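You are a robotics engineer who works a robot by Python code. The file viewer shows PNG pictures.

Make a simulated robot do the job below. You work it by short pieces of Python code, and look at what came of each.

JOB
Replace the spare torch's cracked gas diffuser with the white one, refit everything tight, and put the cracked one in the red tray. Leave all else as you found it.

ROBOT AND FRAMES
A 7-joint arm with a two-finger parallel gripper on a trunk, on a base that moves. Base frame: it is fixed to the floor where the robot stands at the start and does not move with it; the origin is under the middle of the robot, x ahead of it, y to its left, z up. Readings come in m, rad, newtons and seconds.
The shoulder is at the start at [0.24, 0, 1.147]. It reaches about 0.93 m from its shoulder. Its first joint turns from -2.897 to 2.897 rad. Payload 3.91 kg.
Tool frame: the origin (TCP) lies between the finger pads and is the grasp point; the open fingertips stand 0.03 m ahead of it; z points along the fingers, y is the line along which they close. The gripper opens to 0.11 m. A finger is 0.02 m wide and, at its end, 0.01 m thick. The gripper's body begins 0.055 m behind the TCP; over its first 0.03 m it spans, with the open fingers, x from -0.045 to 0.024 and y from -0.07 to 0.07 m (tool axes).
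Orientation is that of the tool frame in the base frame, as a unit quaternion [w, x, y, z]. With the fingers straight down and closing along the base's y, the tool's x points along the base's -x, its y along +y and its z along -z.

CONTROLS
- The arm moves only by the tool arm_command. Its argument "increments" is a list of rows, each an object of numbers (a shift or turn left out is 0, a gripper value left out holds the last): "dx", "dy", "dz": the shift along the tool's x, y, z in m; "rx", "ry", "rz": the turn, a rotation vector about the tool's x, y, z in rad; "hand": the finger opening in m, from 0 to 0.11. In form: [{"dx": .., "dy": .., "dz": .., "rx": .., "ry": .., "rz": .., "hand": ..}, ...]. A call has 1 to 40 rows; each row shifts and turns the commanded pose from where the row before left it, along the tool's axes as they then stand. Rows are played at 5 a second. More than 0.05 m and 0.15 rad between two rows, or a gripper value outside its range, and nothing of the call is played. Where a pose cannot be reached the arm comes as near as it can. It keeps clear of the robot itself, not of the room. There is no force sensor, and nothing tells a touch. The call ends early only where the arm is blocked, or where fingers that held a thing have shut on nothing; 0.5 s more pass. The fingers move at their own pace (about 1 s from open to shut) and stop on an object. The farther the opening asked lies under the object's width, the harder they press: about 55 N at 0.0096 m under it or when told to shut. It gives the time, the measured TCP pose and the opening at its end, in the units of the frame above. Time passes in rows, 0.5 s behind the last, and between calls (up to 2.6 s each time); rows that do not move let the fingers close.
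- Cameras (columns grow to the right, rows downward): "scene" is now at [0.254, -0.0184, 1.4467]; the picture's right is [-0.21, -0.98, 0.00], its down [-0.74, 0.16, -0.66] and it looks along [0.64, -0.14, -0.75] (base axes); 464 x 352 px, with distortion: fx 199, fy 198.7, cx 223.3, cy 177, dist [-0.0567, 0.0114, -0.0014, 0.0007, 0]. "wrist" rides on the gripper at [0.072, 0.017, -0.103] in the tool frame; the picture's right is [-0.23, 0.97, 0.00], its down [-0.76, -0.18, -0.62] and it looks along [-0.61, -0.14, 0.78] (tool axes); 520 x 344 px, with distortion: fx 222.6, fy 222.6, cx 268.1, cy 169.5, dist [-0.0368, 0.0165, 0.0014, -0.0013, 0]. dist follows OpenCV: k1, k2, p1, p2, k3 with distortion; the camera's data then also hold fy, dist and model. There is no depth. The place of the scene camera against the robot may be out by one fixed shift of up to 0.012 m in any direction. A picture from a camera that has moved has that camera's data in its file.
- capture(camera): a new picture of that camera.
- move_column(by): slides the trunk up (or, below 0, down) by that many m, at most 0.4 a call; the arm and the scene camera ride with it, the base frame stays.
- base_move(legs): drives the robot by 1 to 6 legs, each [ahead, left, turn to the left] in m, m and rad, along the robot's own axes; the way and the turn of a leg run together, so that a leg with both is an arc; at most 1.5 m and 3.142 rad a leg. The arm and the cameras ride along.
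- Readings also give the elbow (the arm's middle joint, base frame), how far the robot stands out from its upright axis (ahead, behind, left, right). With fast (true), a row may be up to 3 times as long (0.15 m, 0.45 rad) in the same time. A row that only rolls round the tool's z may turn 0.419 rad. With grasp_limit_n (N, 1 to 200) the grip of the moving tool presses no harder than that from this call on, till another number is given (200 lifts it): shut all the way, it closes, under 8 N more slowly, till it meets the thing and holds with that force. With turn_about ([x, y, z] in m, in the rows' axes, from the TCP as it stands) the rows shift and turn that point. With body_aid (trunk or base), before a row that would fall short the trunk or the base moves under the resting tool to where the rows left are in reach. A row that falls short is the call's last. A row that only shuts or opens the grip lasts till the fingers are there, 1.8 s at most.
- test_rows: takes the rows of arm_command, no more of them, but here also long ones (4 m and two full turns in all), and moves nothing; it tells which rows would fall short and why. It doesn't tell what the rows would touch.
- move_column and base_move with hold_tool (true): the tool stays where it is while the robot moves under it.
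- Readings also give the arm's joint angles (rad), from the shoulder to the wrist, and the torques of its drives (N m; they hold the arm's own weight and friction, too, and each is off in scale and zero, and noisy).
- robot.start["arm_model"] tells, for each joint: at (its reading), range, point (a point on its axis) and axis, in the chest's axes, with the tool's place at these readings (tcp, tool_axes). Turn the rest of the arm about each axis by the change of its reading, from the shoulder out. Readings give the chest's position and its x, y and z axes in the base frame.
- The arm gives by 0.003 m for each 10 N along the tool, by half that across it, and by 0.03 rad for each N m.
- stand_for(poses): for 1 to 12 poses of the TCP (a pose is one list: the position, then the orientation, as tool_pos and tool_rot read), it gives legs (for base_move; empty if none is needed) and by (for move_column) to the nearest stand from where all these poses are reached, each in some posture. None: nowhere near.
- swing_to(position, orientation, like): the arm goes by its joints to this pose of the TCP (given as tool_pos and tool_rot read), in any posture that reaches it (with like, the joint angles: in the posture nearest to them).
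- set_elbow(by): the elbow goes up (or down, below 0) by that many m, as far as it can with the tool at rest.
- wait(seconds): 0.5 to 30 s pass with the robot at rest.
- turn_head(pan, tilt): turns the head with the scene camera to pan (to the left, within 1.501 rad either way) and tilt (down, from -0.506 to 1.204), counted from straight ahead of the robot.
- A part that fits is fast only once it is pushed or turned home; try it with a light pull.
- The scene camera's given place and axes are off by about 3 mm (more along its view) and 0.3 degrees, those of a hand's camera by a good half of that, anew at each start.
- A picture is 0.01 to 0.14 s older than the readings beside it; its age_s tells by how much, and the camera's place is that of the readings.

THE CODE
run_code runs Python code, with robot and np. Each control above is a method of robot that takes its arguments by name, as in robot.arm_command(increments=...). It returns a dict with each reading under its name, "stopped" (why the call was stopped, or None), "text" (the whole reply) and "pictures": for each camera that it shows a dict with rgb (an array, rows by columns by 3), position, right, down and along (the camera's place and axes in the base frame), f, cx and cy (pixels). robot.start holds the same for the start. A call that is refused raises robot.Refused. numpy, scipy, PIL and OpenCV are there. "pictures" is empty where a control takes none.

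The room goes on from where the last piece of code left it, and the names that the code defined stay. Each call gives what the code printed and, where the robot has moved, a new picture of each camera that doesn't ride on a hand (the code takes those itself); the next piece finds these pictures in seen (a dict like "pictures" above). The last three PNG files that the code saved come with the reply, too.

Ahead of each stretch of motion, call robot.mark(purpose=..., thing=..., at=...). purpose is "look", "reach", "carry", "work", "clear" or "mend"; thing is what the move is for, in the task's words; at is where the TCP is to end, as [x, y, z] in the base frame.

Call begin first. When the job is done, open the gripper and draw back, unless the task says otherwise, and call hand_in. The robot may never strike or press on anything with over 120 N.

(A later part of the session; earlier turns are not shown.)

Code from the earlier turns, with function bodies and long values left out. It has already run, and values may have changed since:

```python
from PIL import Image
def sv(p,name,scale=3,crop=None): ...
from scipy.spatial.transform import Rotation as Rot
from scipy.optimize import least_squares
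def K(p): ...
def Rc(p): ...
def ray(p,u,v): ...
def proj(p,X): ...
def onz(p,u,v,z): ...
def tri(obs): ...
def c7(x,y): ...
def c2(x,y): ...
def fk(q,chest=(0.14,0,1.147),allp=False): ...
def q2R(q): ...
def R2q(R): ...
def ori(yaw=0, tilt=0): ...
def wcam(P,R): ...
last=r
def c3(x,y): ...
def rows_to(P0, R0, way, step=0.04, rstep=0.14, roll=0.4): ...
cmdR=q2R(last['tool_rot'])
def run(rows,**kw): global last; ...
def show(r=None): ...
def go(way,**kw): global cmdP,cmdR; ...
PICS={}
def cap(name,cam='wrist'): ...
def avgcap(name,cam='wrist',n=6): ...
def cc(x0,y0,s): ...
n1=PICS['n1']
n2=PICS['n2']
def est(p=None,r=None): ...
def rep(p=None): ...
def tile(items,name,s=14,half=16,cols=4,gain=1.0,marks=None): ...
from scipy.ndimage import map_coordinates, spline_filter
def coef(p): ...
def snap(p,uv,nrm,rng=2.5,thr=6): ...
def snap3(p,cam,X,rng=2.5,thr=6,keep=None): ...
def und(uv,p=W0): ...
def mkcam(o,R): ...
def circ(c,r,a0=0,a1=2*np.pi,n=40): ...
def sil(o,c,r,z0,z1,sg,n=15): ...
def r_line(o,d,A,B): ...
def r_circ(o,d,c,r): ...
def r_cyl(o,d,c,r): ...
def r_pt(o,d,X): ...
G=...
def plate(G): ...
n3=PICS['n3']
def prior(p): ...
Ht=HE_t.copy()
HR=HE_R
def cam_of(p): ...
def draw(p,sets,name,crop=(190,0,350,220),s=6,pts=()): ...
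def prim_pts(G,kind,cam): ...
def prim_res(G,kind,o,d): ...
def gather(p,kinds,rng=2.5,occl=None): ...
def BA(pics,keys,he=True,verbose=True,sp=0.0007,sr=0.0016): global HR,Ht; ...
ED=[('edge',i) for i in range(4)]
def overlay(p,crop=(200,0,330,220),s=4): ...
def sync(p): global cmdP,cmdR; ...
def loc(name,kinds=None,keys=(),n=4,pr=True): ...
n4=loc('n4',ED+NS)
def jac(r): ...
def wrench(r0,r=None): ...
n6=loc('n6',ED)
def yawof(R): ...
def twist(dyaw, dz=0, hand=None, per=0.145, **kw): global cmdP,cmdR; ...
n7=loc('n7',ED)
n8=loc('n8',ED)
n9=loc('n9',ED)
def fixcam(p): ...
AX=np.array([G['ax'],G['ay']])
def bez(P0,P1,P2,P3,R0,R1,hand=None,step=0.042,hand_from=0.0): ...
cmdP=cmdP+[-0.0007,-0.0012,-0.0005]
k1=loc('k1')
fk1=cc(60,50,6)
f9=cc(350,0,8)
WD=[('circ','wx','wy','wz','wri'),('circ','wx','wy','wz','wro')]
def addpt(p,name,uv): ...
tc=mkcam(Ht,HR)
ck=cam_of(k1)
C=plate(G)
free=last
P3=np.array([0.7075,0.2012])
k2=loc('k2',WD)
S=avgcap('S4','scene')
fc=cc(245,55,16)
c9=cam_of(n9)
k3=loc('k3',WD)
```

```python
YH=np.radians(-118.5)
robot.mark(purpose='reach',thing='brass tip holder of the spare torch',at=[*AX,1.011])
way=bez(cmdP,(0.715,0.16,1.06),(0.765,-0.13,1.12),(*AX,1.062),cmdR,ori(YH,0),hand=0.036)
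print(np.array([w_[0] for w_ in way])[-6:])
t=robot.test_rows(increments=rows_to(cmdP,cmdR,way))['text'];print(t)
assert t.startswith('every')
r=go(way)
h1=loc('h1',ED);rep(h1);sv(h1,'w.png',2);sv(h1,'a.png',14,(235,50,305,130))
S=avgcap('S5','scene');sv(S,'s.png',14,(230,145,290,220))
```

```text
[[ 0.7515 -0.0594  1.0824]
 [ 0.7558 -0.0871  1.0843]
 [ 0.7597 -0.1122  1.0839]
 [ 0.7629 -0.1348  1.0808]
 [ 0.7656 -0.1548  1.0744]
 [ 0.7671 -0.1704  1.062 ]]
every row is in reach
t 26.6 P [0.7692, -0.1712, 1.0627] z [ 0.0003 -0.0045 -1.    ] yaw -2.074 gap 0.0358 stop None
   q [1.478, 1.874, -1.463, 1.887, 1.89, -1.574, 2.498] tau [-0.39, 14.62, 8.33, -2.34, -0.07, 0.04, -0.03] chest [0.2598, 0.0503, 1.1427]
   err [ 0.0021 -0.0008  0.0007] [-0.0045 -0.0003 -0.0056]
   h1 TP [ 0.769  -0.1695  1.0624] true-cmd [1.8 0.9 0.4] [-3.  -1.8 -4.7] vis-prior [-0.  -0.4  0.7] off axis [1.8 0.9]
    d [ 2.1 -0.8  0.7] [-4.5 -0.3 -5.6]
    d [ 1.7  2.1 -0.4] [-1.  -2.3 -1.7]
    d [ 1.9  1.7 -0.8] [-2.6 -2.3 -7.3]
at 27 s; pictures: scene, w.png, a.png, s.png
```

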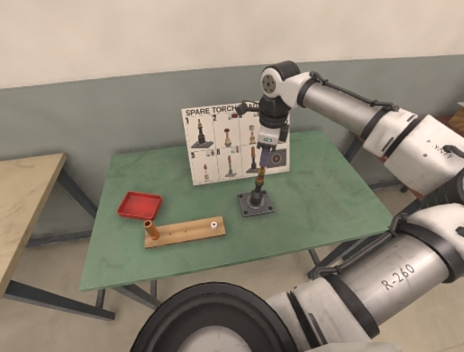

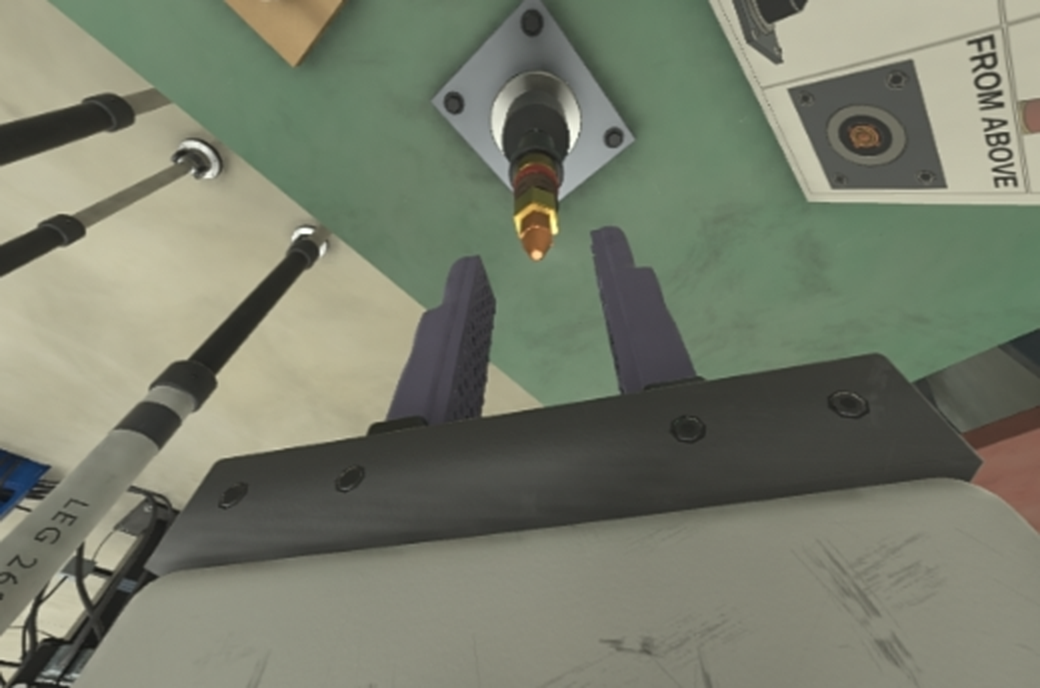

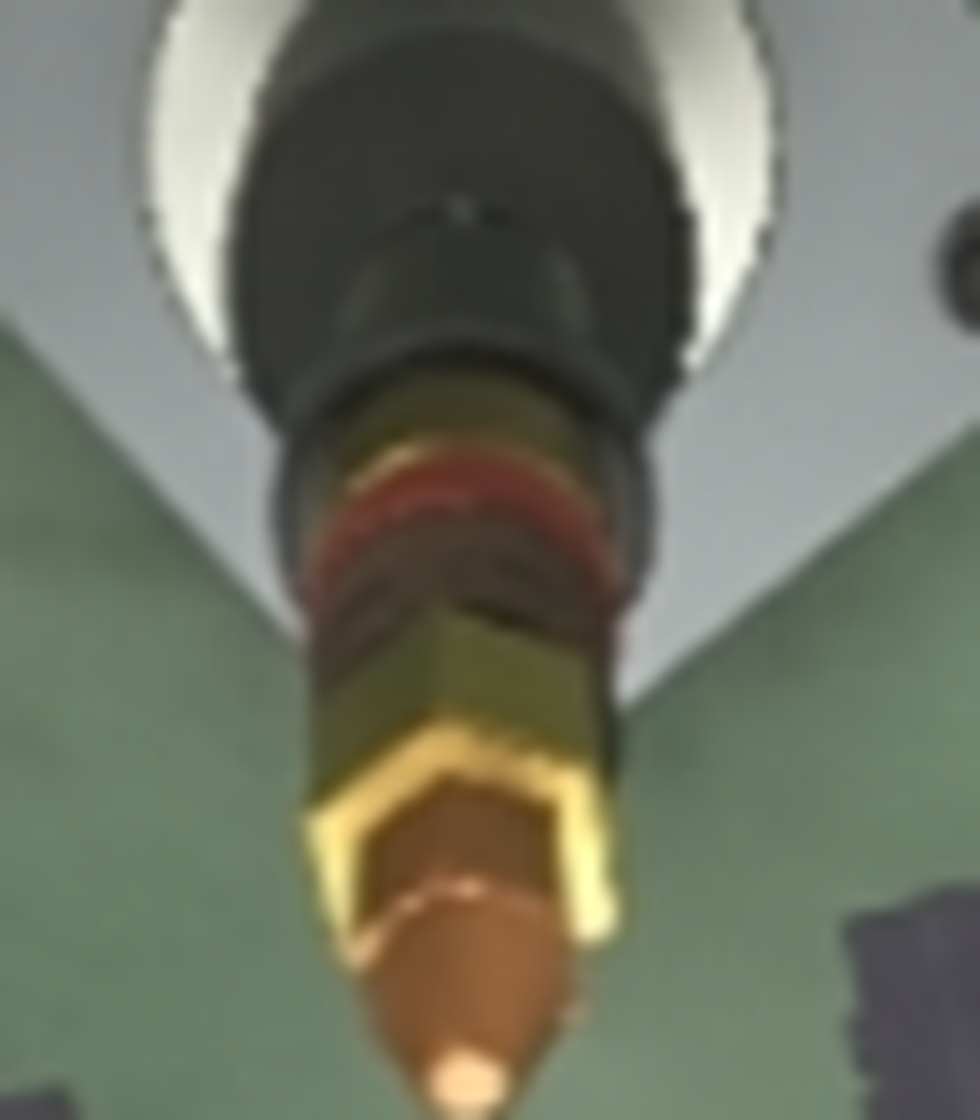

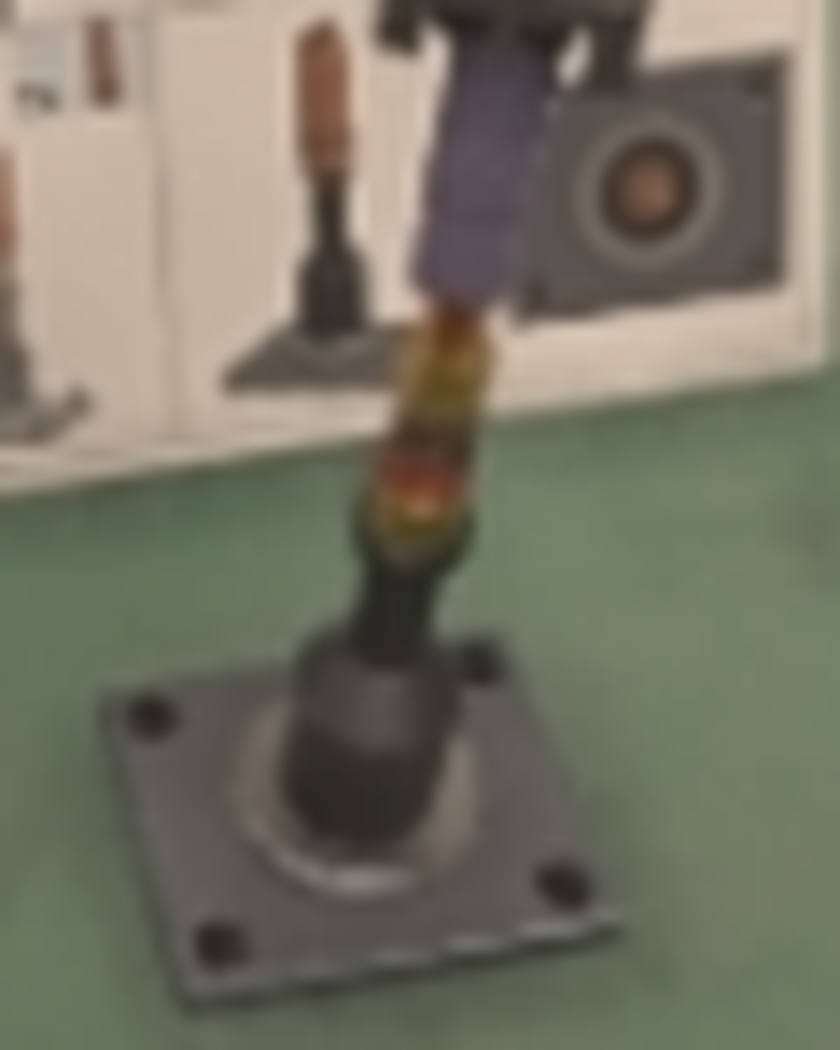

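```python
def oncyl(c,uv,r,ax=None):
    ax=AX if ax is None else ax
    o,d=ray(c,*uv);v=o[:2]-ax;a=d[:2]@d[:2];b=v@d[:2];cq=v@v-r*r;disc=b*b-a*cq
    t=(-b-np.sqrt(max(disc,0)))/a;X=o+t*d;return round(X[2],4),round(np.degrees(np.arctan2(X[1]-ax[1],X[0]-ax[0]))%60,1)
def hexfit(c,uvs,ks,ax=None,z0=0.995,r=None,freexy=False):
    ax=AX if ax is None else ax
    v=onz(c,*uvs[0],z0)[:2]-ax;a0=np.arctan2(v[1],v[0])-ks[0]*np.pi/3
    def pts(x):
        a=x[2]+np.array(ks)*np.pi/3;rr=r or x[1];return np.c_[ax[0]+x[3]+rr*np.cos(a),ax[1]+x[4]+rr*np.sin(a),np.full(len(a),x[0])]
    s=least_squares(lambda x:np.r_[(proj(c,pts(x))-uvs).ravel(),[(x[0]-z0)*1e4] if freexy else x[3:]*1e3],[z0,0.01,a0,0,0],x_scale=[1e-3,1e-3,.1,1e-3,1e-3])
    return dict(z=s.x[0].round(4),r=s.x[1].round(4),ang=(np.degrees(s.x[2])%60).round(1),off=(s.x[3:]*1e3).round(1),rms=np.sqrt(np.mean(s.fun**2)).round(2))
fh=cc(235,50,14);c=cam_of(h1)
print(hexfit(c,np.array([fh(*a) for a in[(445,720),(303,822),(598,778),(345,968),(620,932)]]),[0,1,-1,2,-2]))
print('hex bottom',oncyl(c,fh(443,610),0.0102),'tip hex bottom',oncyl(c,fh(455,775),0.0069),'tip hex top',oncyl(c,fh(465,885),0.0065),'tiptop',oncyl(c,fh(470,1080),0))
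print('red top',oncyl(c,fh(462,500),0.0108),'red bottom',oncyl(c,fh(462,452),0.0108),'seat bottom',oncyl(c,fh(462,358),0.0112))
```

```text
{'z': np.float64(0.9934), 'r': np.float64(0.0097), 'ang': np.float64(56.9), 'off': array([-0.2,  0.2]), 'rms': np.float64(0.24)}
hex bottom (np.float64(0.9773), np.float64(57.5)) tip hex bottom (np.float64(0.9949), np.float64(56.3)) tip hex top (np.float64(1.0089), np.float64(52.3)) tiptop (np.float64(1.0186), np.float64(18.7))
red top (np.float64(0.959), np.float64(50.4)) red bottom (np.float64(0.949), np.float64(50.2)) seat bottom (np.float64(0.9283), np.float64(49.7))
at 27 s; pictures: none, as the robot has not moved
```

```python
YH=np.radians(-122.5)
cmdP=cmdP+[0.0015,0.0007,0.0]
r=go([((*AX,1.0095),ori(YH,0),0.028)],step=0.02)
h2=loc('h2',ED);rep(h2);sv(h2,'a.png',10,(220,70,320,190));free=last
```

```text
t 27.6 P [0.7653, -0.1717, 1.0092] z [ 0.001  -0.0018 -1.    ] yaw -2.140 gap 0.0278 stop None
   q [1.482, 1.822, -1.553, 1.934, 1.81, -1.497, 2.581] tau [0.17, 14.2, 8.33, -1.8, 0.0, -0.04, -0.05] chest [0.2597, 0.0504, 1.1427]
   err [-0.0018 -0.0013 -0.0003] [-0.0018 -0.001  -0.002 ]
   h2 TP [ 0.766  -0.1704  1.0105] true-cmd [-1.1  0.   1. ] [-1.7 -2.1  0.5] vis-prior [0.3 0.2 0.9] off axis [-1.2 -0. ]
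    d [-1.8 -1.3 -0.3] [-1.8 -1.  -2. ]
    d [-1.2  1.5  0.7] [-1.2 -2.4  4.4]
    d [-1.4 -1.3 -0.4] [-2.5 -1.7 -2.7]
at 28 s; pictures: scene, a.png
```

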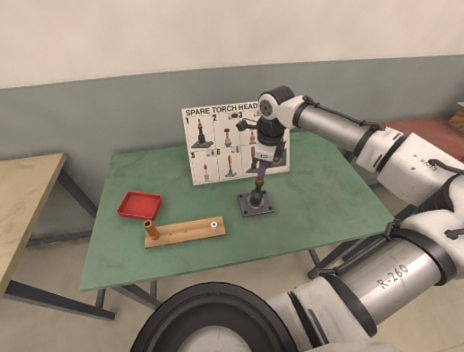

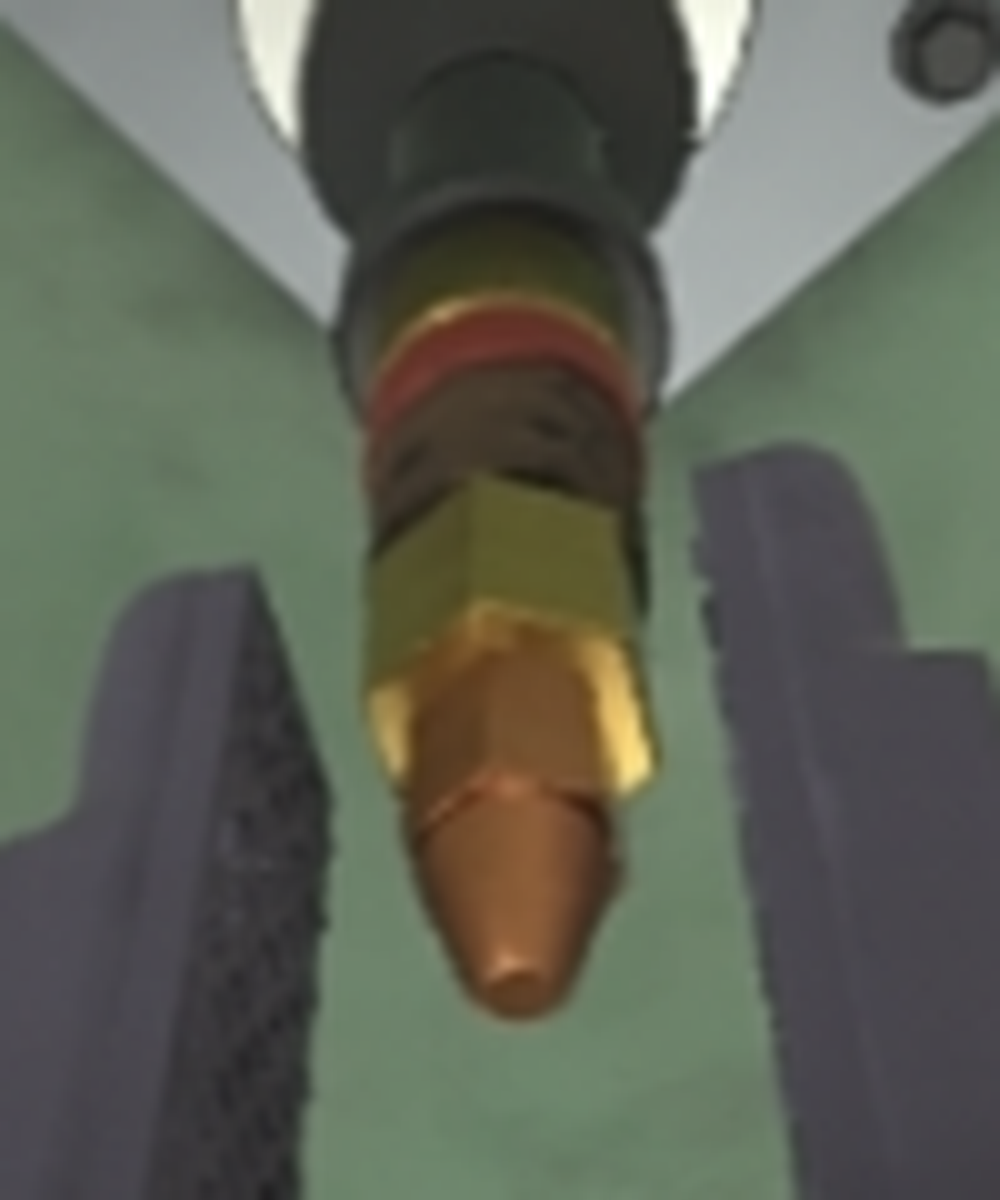

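```python
fh2=cc(220,70,10);c=cam_of(h2)
print(hexfit(c,np.array([fh2(*a) for a in[(477,603),(364,692),(630,640),(658,770)]]),[0,1,-1,-2]))
print('hex bottom',oncyl(c,fh2(481,471),0.0098),'tiptop',oncyl(c,fh2(519,992),0),'red top',oncyl(c,fh2(505,358),0.0106))
cmdP=cmdP+[-0.001,0,0.0004]
robot.mark(purpose='work',thing='brass tip holder of the spare torch',at=[*AX,1.012])
r=go([((*AX,1.0095),ori(YH,0),None),((*AX,1.0095),ori(YH,0),0.0)]);print(wrench(free))
h3=loc('h3',ED)
r=twist(0.05);print(wrench(free))
h4=loc('h4',ED)
def pair(ps,name='a.png',crop=(220,70,320,190),s=7): Image.fromarray(np.hstack([draw(p,[],None,crop,s) for p in ps])).save(name)
pair([h3,h4])
```

```text
{'z': np.float64(0.9933), 'r': np.float64(0.0097), 'ang': np.float64(57.5), 'off': array([-0.1,  0.1]), 'rms': np.float64(0.15)}
hex bottom (np.float64(0.9758), np.float64(57.2)) tiptop (np.float64(1.0196), np.float64(16.1)) red top (np.float64(0.9593), np.float64(46.4))
t 28.5 P [0.767, -0.1725, 1.0084] z [ 0.001  -0.0018 -1.    ] yaw -2.138 gap 0.016 stop None
   q [1.48, 1.82, -1.555, 1.93, 1.808, -1.497, 2.581] tau [-0.24, 14.59, 8.37, -2.2, -0.13, 0.13, -0.04] chest [0.2597, 0.0504, 1.1426]
   err [-0.0001 -0.0021 -0.0011] [-0.0018 -0.001  -0.0002]
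[ 2.24 -0.17  0.1  -0.02  0.26 -0.01]
   h3 TP [ 0.767  -0.1706  1.0097] true-cmd [-0.2 -0.2  0.2] [-1.5 -0.8  0.9] vis-prior [0.  0.4 0.7] off axis [-0.2 -0.2]
t 29.0 P [0.767, -0.1725, 1.0084] z [-0.0007 -0.0027 -1.    ] yaw -2.097 gap 0.016 stop None
   q [1.48, 1.815, -1.552, 1.93, 1.805, -1.503, 2.541] tau [-0.21, 14.32, 8.43, -1.92, -0.13, -0.11, -0.14] chest [0.2598, 0.0504, 1.1426]
[ 1.41 -0.06  0.25 -0.13  0.3   0.09]
   h4 TP [ 0.767  -0.1705  1.0097] true-cmd [-0.2 -0.1  0.2] [-1.4 -0.9 -9.2] vis-prior [0.3 0.1 0.7] off axis [-0.2 -0.2]
at 29 s; pictures: scene, a.png
```

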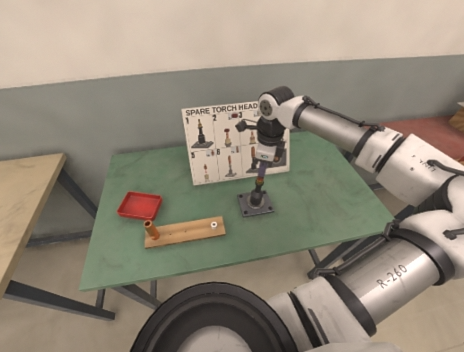

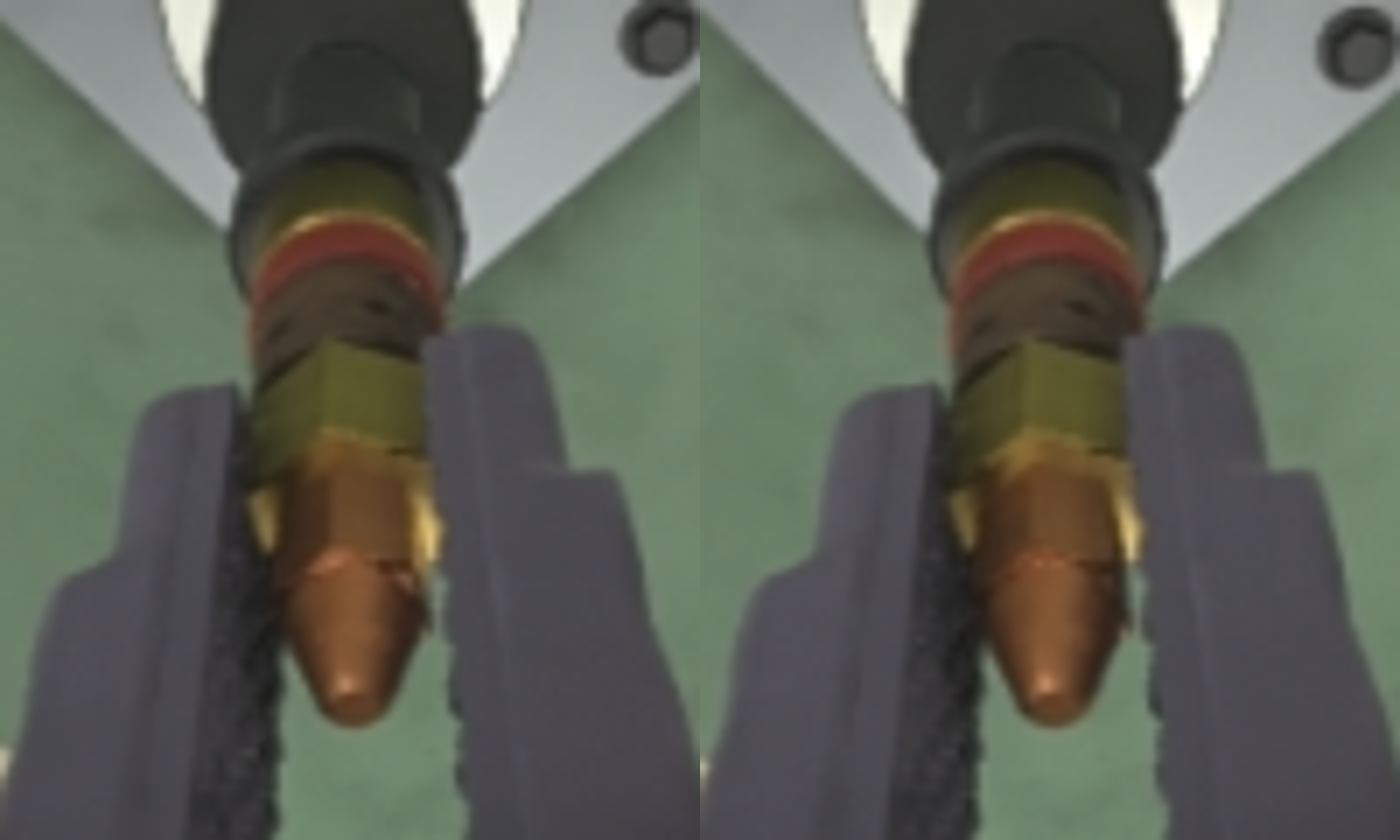

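```python
r=twist(1.55,0.002,per=0.3);print(wrench(free))
h5=loc('h5',ED);pair([h3,h5])
```

```text
t 30.5 P [0.7661, -0.1717, 1.0093] z [ 0.0025  0.0014 -1.    ] yaw -0.537 gap 0.016 stop None
   q [1.471, 1.71, -1.478, 1.927, 1.733, -1.606, 1.002] tau [-0.12, 16.15, 10.24, -2.09, -0.22, -0.14, 0.01] chest [0.259, 0.0498, 1.1424]
[ 0.83  0.47  5.44 -0.35  0.17 -0.06]
   h5 TP [ 0.7675 -0.1711  1.0093] true-cmd [ 0.3 -0.6 -2.2] [ 0.8 -2.1  1.6] vis-prior [ 0.5 -0.3 -0.2] off axis [ 0.3 -0.7]
at 31 s; pictures: scene, a.png
```

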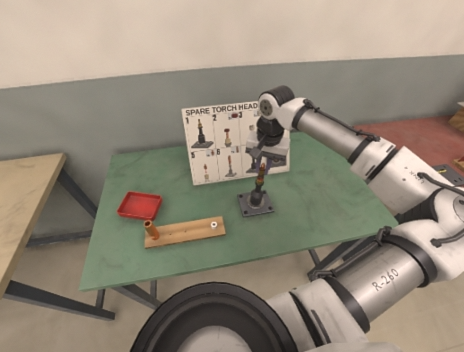

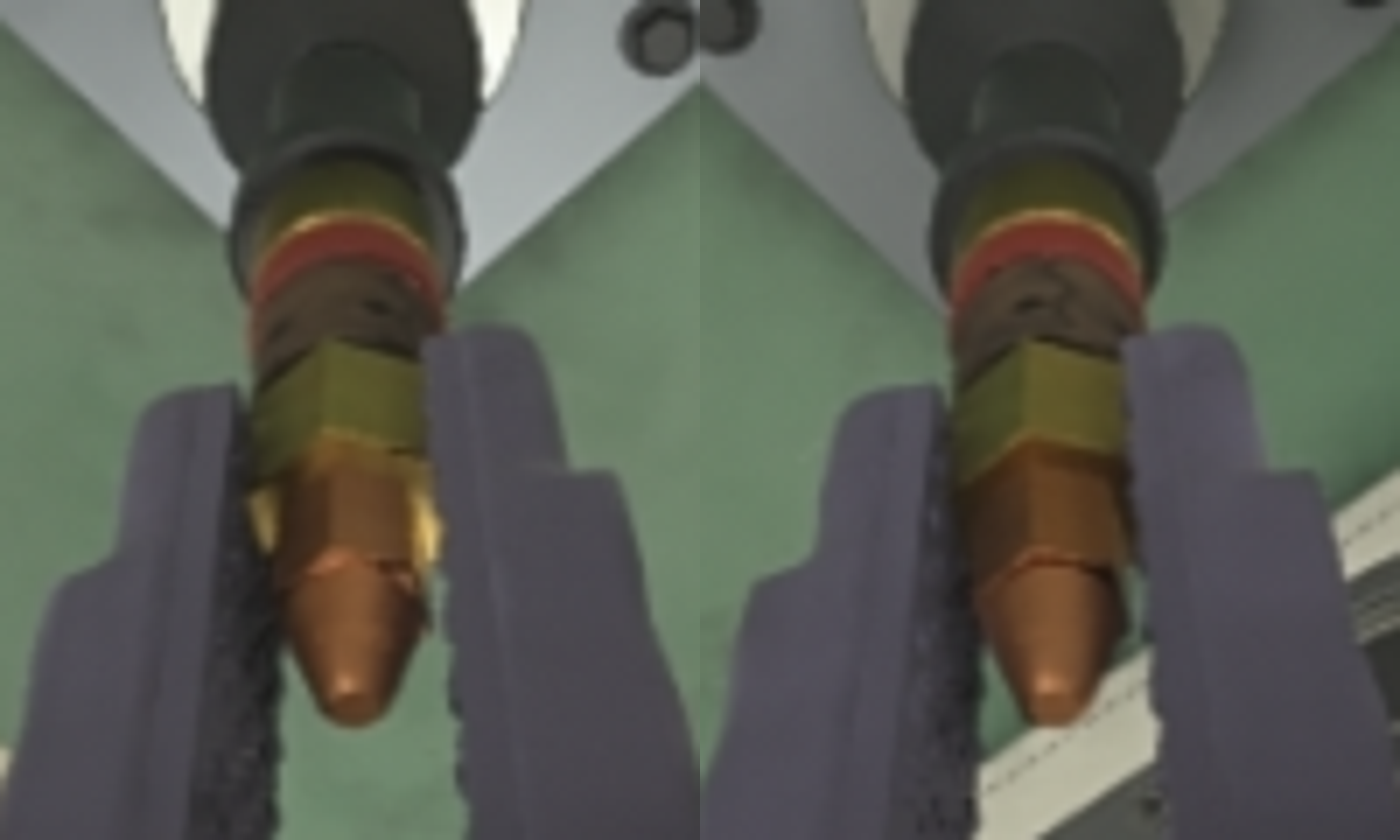

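```python
r=twist(5.236-1.6,0.001,per=0.37);print(wrench(free))
h6=loc('h6',ED);pair([h3,h6]);print(r['text'])
```

```text
t 33.0 P [0.766, -0.1712, 1.0111] z [-0.004   0.0001 -1.    ] yaw 3.104 gap 0.016 stop None
   q [1.452, 1.573, -1.381, 1.93, 1.642, -1.751, -2.621] tau [-0.26, 17.01, 12.09, -1.69, -0.76, 0.49, -0.09] chest [0.2589, 0.0497, 1.1421]
[ 0.68  0.62  8.13 -0.57 -0.7   0.04]
   h6 TP [ 0.7668 -0.1703  1.0112] true-cmd [-0.4  0.2 -1.3] [0.3 1.8 6.3] vis-prior [1.3 0.2 0.5] off axis [-0.4  0.1]
clock: 33.0
tool_pos: [0.766, -0.1712, 1.0111]
tool_rot: [0.0, 1.0, -0.019, -0.002]
finger_gap: 0.016
joint angles: [1.452, 1.573, -1.381, 1.93, 1.642, -1.751, -2.621]
joint torques: [-0.26, 17.01, 12.09, -1.69, -0.76, 0.49, -0.09]
elbow: [0.4377, -0.3029, 1.1516]
joints allow a turn about the tool's z of: [5.585, -0.349]
trunk travel left (down, up): [-0.658, 0.025]
robot x, y, heading: [0.1193, 0.0495, -0.002]
stands out: [0.747, 0.34, 0.34, 0.418]
chest position: [0.2589, 0.0497, 1.1421]
chest axes: [[1.0, -0.0021, -0.0003], [0.0021, 1.0, 0.0001], [0.0003, -0.0001, 1.0]]
head pan, tilt: [-0.215, 0.852]
at 33 s; pictures: scene, a.png
```

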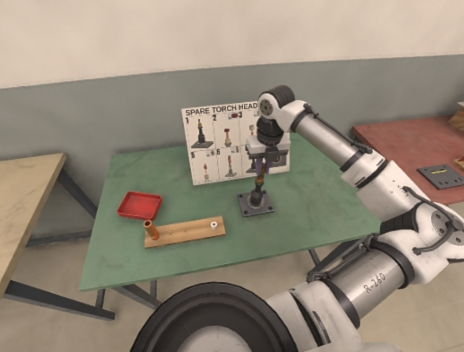

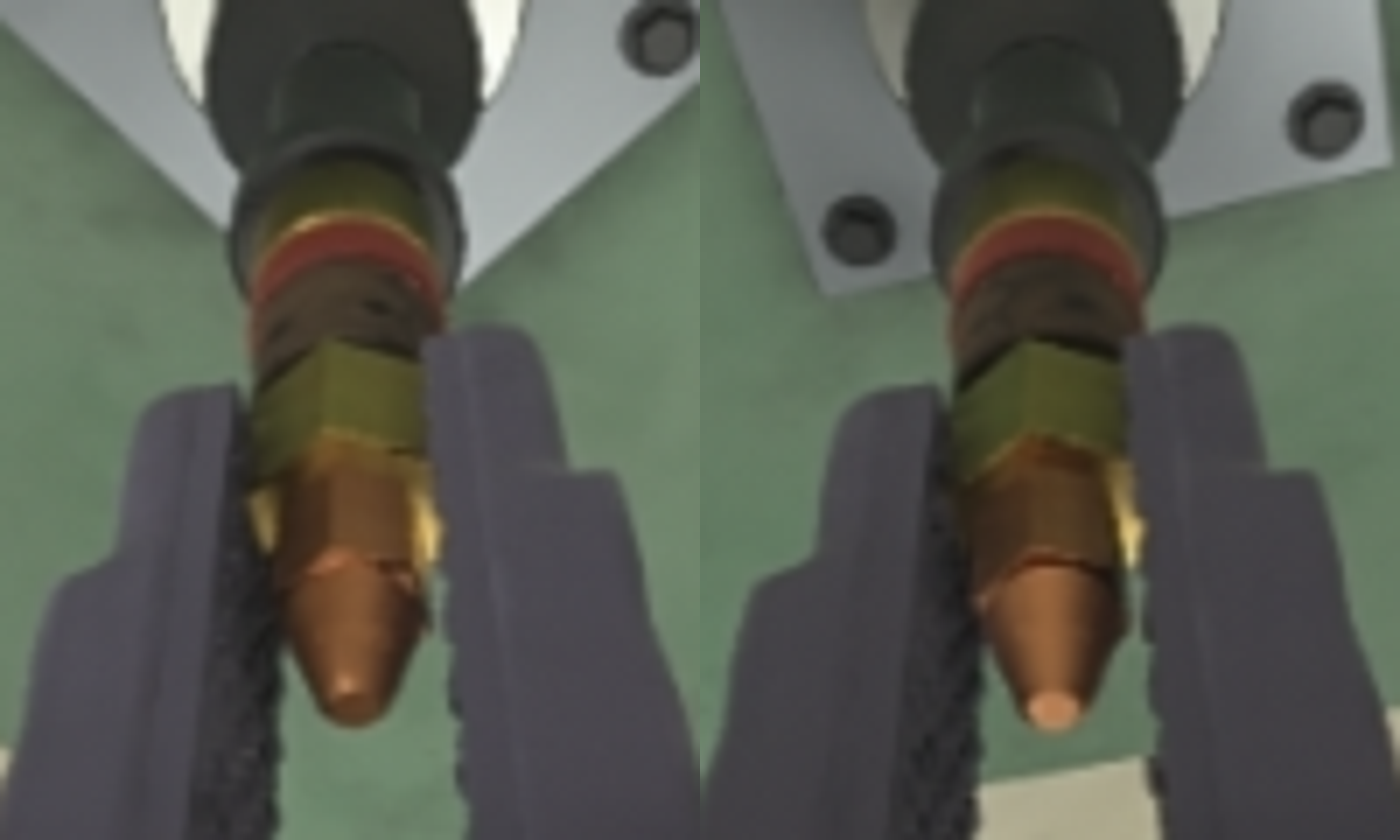

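```python
def seq(items,**kw):
    # items: ('h',opening) | ('t',dyaw,dz,per) | ('m',dx,dy,dz in base)
    global cmdP,cmdR
    rows=[];P=cmdP.copy();R=cmdR
    for it in items:
        if it[0]=='h': rows.append(dict(hand=it[1]))
        elif it[0]=='m':
            d=R.inv().apply(it[1:4]);rows.append(dict(dx=float(d[0]),dy=float(d[1]),dz=float(d[2])));P=P+it[1:4]
        else:
            _,dy,dz,per=it;n=max(1,int(np.ceil(abs(dy)/per-1e-9)))
            for i in range(n): rows.append(dict(rz=-dy/n,**({'dz':-dz/n} if dz else {})))
            P=P+R.apply([0,0,-dz]);R=R*Rot.from_rotvec([0,0,-dy])
    r=run(rows,**kw);cmdP=P;cmdR=R;show(r);return r
r=seq([('h',0.028),('t',-5.236,-0.0017,0.41)])
h7=loc('h7',ED);free=last;pair([h2,h7])
```

```text
t 36.6 P [0.7648, -0.1716, 1.0109] z [ 0.001  -0.0018 -1.    ] yaw -2.144 gap 0.0282 stop None
   q [1.478, 1.813, -1.545, 1.93, 1.803, -1.511, 2.59] tau [0.28, 14.27, 8.33, -1.67, -0.05, 0.03, -0.09] chest [0.2613, 0.0502, 1.1427]
   h7 TP [ 0.7671 -0.1703  1.0119] true-cmd [-0.1  0.1  1.1] [-3.1  0.1 -4.7] vis-prior [-0.  -0.   1.1] off axis [-0.1  0. ]
at 37 s; pictures: scene, a.png
```

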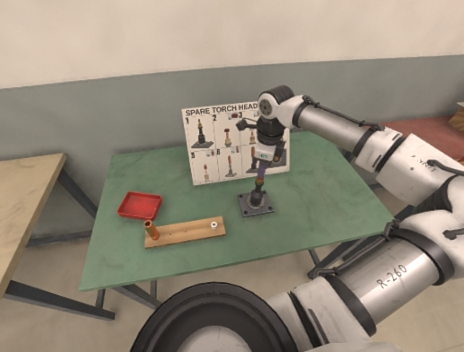

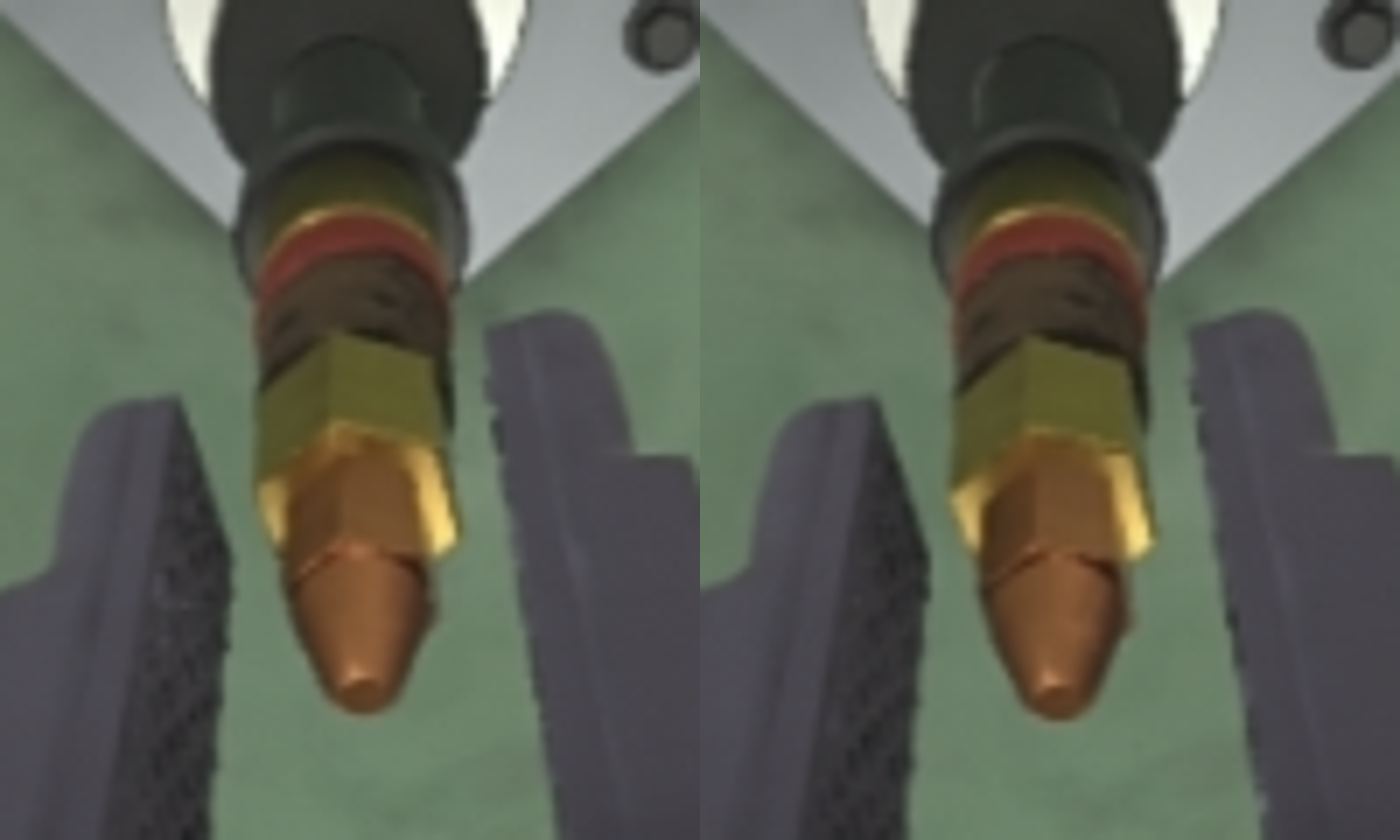

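```python
r=seq([('h',0.0),('t',2.618,0.003,0.38)]);print(wrench(free))
h8=loc('h8',ED);pair([h6,h8])
```

```text
t 39.3 P [0.7671, -0.171, 1.0123] z [ 0.0039  0.001  -1.    ] yaw 0.481 gap 0.0164 stop None
   q [1.466, 1.655, -1.433, 1.929, 1.696, -1.665, -0.007] tau [1.42, 14.97, 8.62, -1.1, 0.0, -0.82, -0.06] chest [0.2616, 0.0503, 1.1426]
[-4.89 -0.12  2.05 -0.31 -0.22 -0.03]
   h8 TP [ 0.7675 -0.1703  1.0125] true-cmd [ 0.4  0.1 -1.3] [ 1.1 -3.7  0.5] vis-prior [-0.2  0.2 -0.3] off axis [0.3 0. ]
at 39 s; pictures: scene, a.png
```

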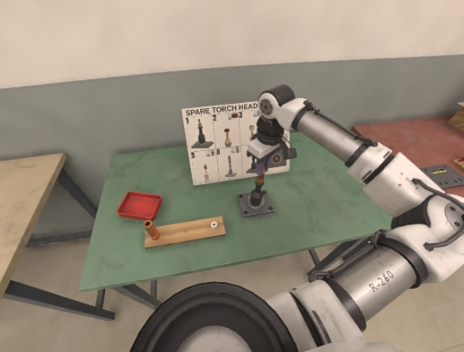

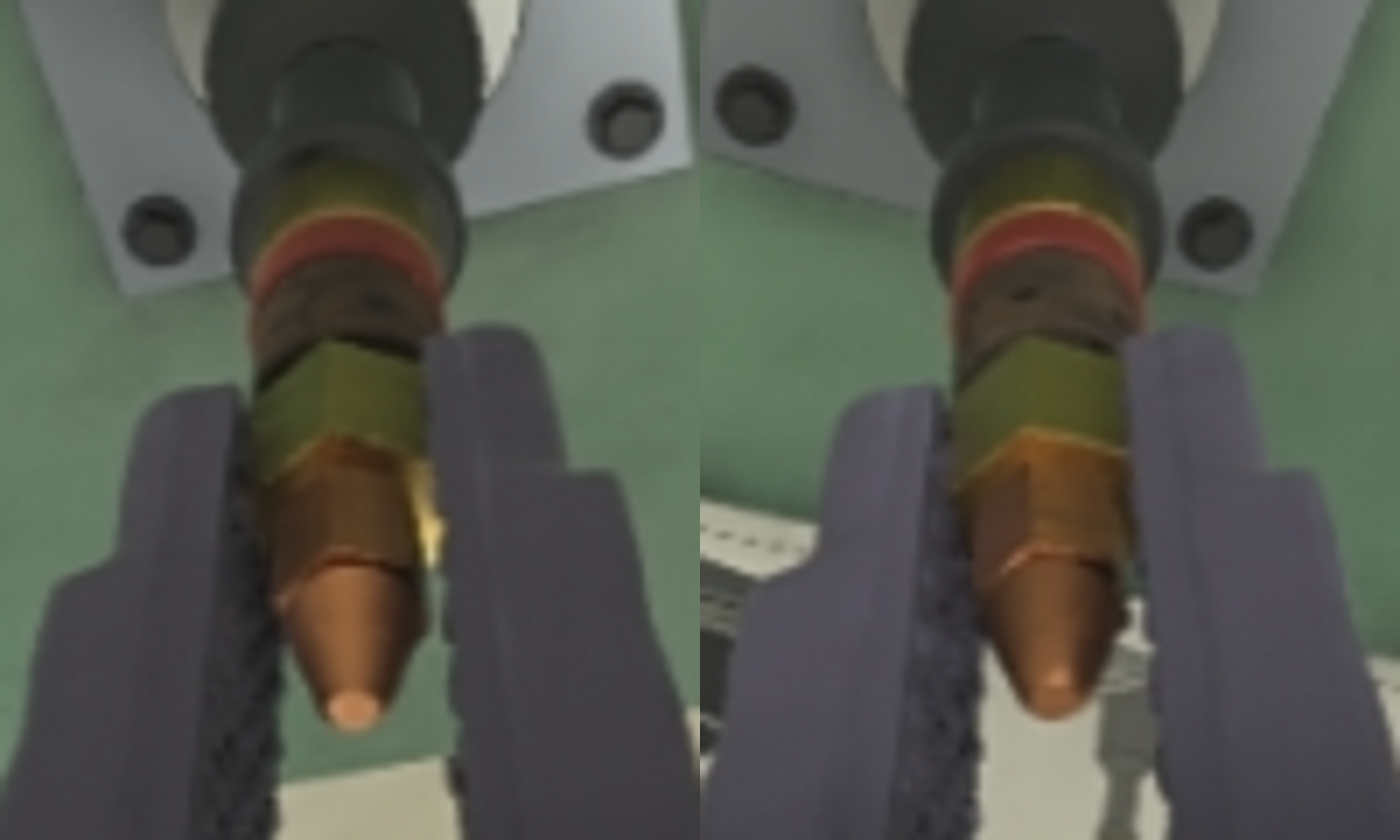

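```python
r=twist(2.618,0.002,per=0.38);print(wrench(free))
h9=loc('h9',ED);pair([h8,h9])
def edge_row(p,u0,u1,v0,v1,fn,sign):
    v=np.arange(v0,v1,0.05);prof=0
    for u in np.linspace(u0,u1,5):
        c=[map_coordinates(k,[v,np.full(len(v),u)],prefilter=False) for k in coef(p)];prof=prof+fn(*c)/5
    g=sign*(prof[24:]-prof[:-24]);return v[g.argmax()+12]
def stack(p):
    c=cam_of(p);a=proj(c,[*AX,0.955])[0];b=proj(c,[*AX,1.021])[0]
    vr=edge_row(p,a[0]-1.5,a[0]+1.5,a[1]-12,a[1]-4,lambda r,g,b:r-g,-1)
    vt=edge_row(p,b[0]-.7,b[0]+.7,b[1]-1,b[1]+14,lambda r,g,b:r-g,-1)
    zr=oncyl(c,(a[0],vr),0.0102)[0]
    o,d=ray(c,b[0],vt);t=(np.linalg.norm(o[:2]-AX)+0.0023)/np.linalg.norm(d[:2]);zt=(o+t*d)[2]
    return 'rows %.2f %.2f red %.4f tip %.4f diff %.2f'%(vr,vt,zr,zt,(zt-zr)*1e3)
for k in('h1','h2','h3','h5','h6','h7','h8','h9'): print(k,stack(PICS[k]))
```

```text
t 41.1 P [0.7647, -0.1721, 1.013] z [-0.002  0.002 -1.   ] yaw 3.104 gap 0.0164 stop None
   q [1.461, 1.621, -1.41, 1.927, 1.679, -1.705, -2.627] tau [1.12, 16.92, 11.26, -1.96, -0.9, 0.26, -0.07] chest [0.2616, 0.0502, 1.1427]
[-1.57 -1.05  6.47 -0.45 -0.92 -0.02]
   h9 TP [ 0.7669 -0.1705  1.0134] true-cmd [-0.3 -0.1 -2.4] [3.2 2.7 6.1] vis-prior [0.2 0.1 0.9] off axis [-0.3 -0.2]
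h1 rows 85.83 129.91 red 0.9588 tip 1.0193 diff 60.53
h2 rows 105.44 171.70 red 0.9585 tip 1.0193 diff 60.78
h3 rows 106.14 173.40 red 0.9578 tip 1.0193 diff 61.47
h5 rows 106.30 173.12 red 0.9588 tip 1.0192 diff 60.38
h6 rows 105.62 173.62 red 0.9589 tip 1.0212 diff 62.28
h7 rows 105.60 172.39 red 0.9585 tip 1.0203 diff 61.75
h8 rows 104.72 172.27 red 0.9587 tip 1.0212 diff 62.54
h9 rows 104.38 172.55 red 0.9586 tip 1.0222 diff 63.64
at 41 s; pictures: scene, a.png
```

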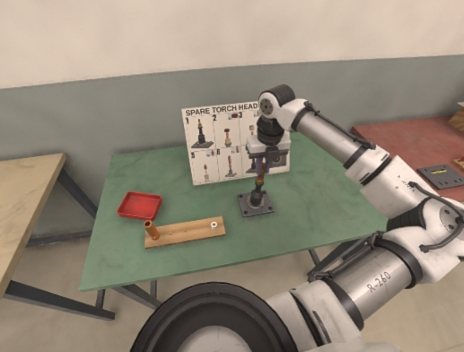

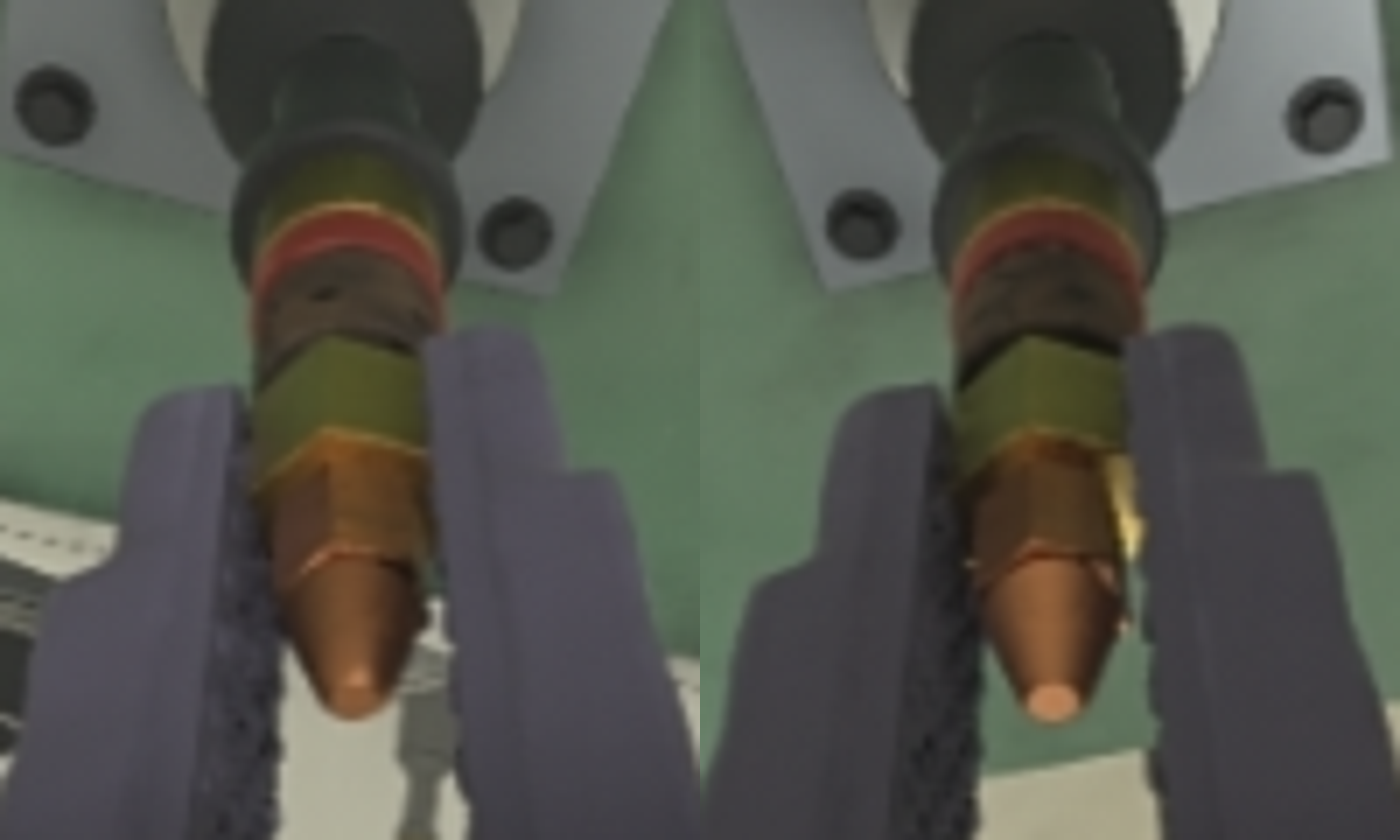

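```python
r=seq([('m',0,0,-0.002),('h',0.028),('t',-5.236,-0.0018,0.41)])
h10=loc('h10',ED);free=last;print(stack(h10))
r=seq([('h',0.0),('t',2.618,0.004,0.38)]);print(wrench(free))
h11=loc('h11',ED);print(stack(h11));pair([h10,h11])
```

```text
t 45.0 P [0.7655, -0.1723, 1.0127] z [-0.0037  0.0026 -1.    ] yaw -2.149 gap 0.0285 stop None
   q [1.478, 1.92, -1.618, 1.923, 1.888, -1.414, 2.559] tau [0.15, 14.31, 7.81, -2.46, 0.05, 0.03, -0.05] chest [0.2613, 0.0502, 1.1426]
   h10 TP [ 0.767  -0.1709  1.0134] true-cmd [-0.1 -0.4  1.4] [ 1.7  4.4 -8.9] vis-prior [-0.1  0.5  0.4] off axis [-0.2 -0.5]
rows 103.87 171.69 red 0.9578 tip 1.0217 diff 63.87
t 47.5 P [0.767, -0.1708, 1.013] z [ 0.0068 -0.0025 -1.    ] yaw 0.481 gap 0.0162 stop None
   q [1.473, 1.714, -1.47, 1.93, 1.737, -1.609, -0.014] tau [1.02, 16.42, 9.91, -1.86, 0.36, -1.37, -0.1] chest [0.2605, 0.05, 1.1421]
[-5.2   0.48  8.2  -0.44  0.33  0.05]
   h11 TP [ 0.768  -0.1702  1.0133] true-cmd [ 0.8  0.3 -2.7] [-1.1 -5.2  1.2] vis-prior [-0.  -0.1  0.3] off axis [0.7 0.2]
rows 103.97 171.54 red 0.9594 tip 1.0220 diff 62.61
at 47 s; pictures: scene, a.png
```

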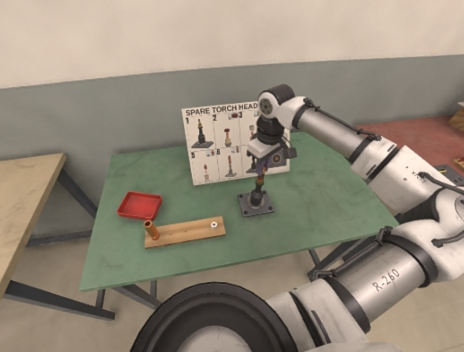

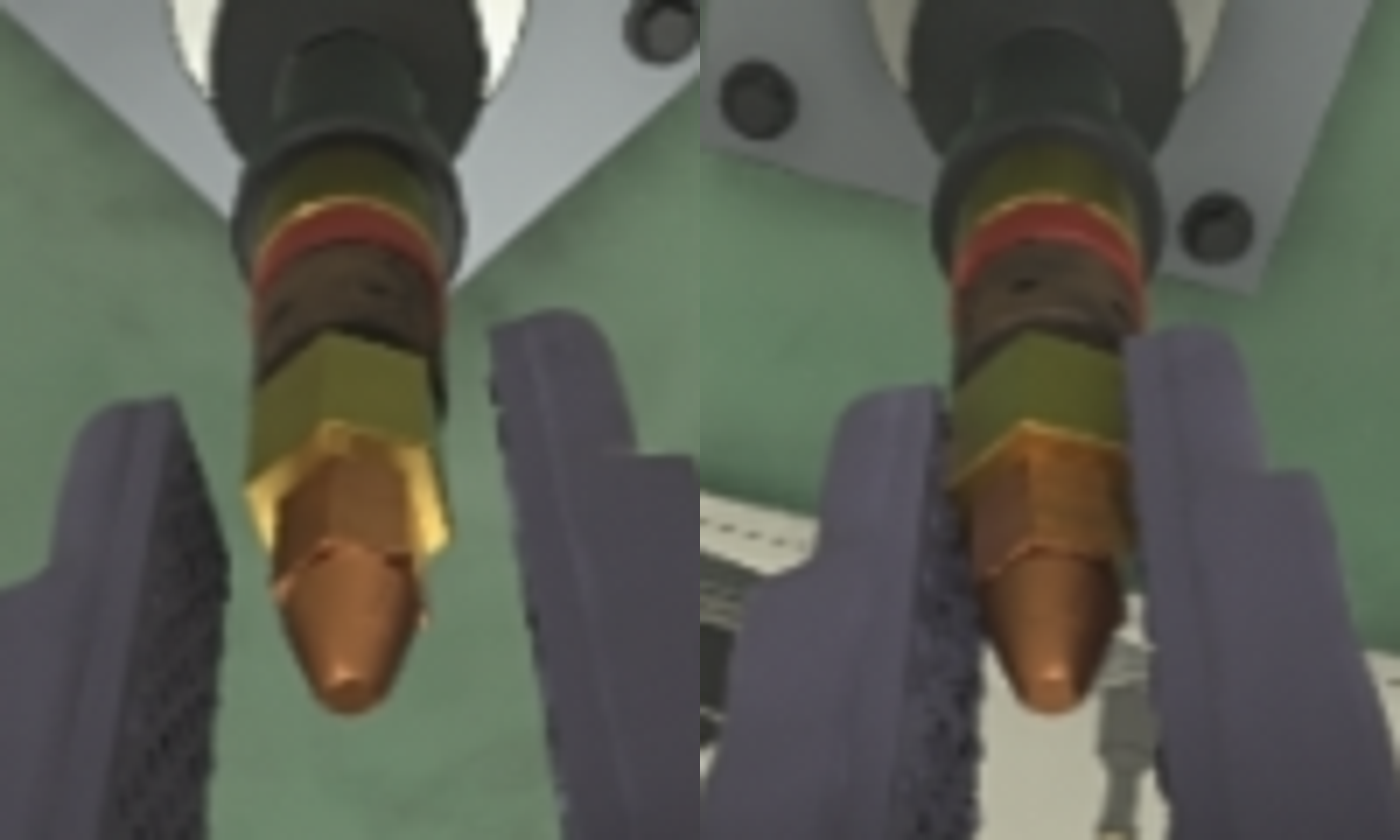

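```python
r=twist(2.618,0.001,per=0.38);print(wrench(free))
h12=loc('h12',ED);print(stack(h12));pair([h11,h12])
```

```text
t 49.3 P [0.7651, -0.1711, 1.0138] z [-0.004   0.0021 -1.    ] yaw 3.098 gap 0.0162 stop None
   q [1.456, 1.6, -1.386, 1.927, 1.667, -1.737, -2.618] tau [0.48, 18.07, 12.49, -2.73, -0.98, 0.35, -0.12] chest [0.2609, 0.0493, 1.1411]
[-0.39 -0.73 10.65 -0.65 -0.86  0.07]
   h12 TP [ 0.7666 -0.1702  1.0148] true-cmd [-0.6  0.2 -2.2] [1.9 4.5 0.5] vis-prior [0.2 0.1 0.5] off axis [-0.6  0.1]
rows 102.83 171.81 red 0.9581 tip 1.0234 diff 65.33
at 49 s; pictures: scene, a.png
```

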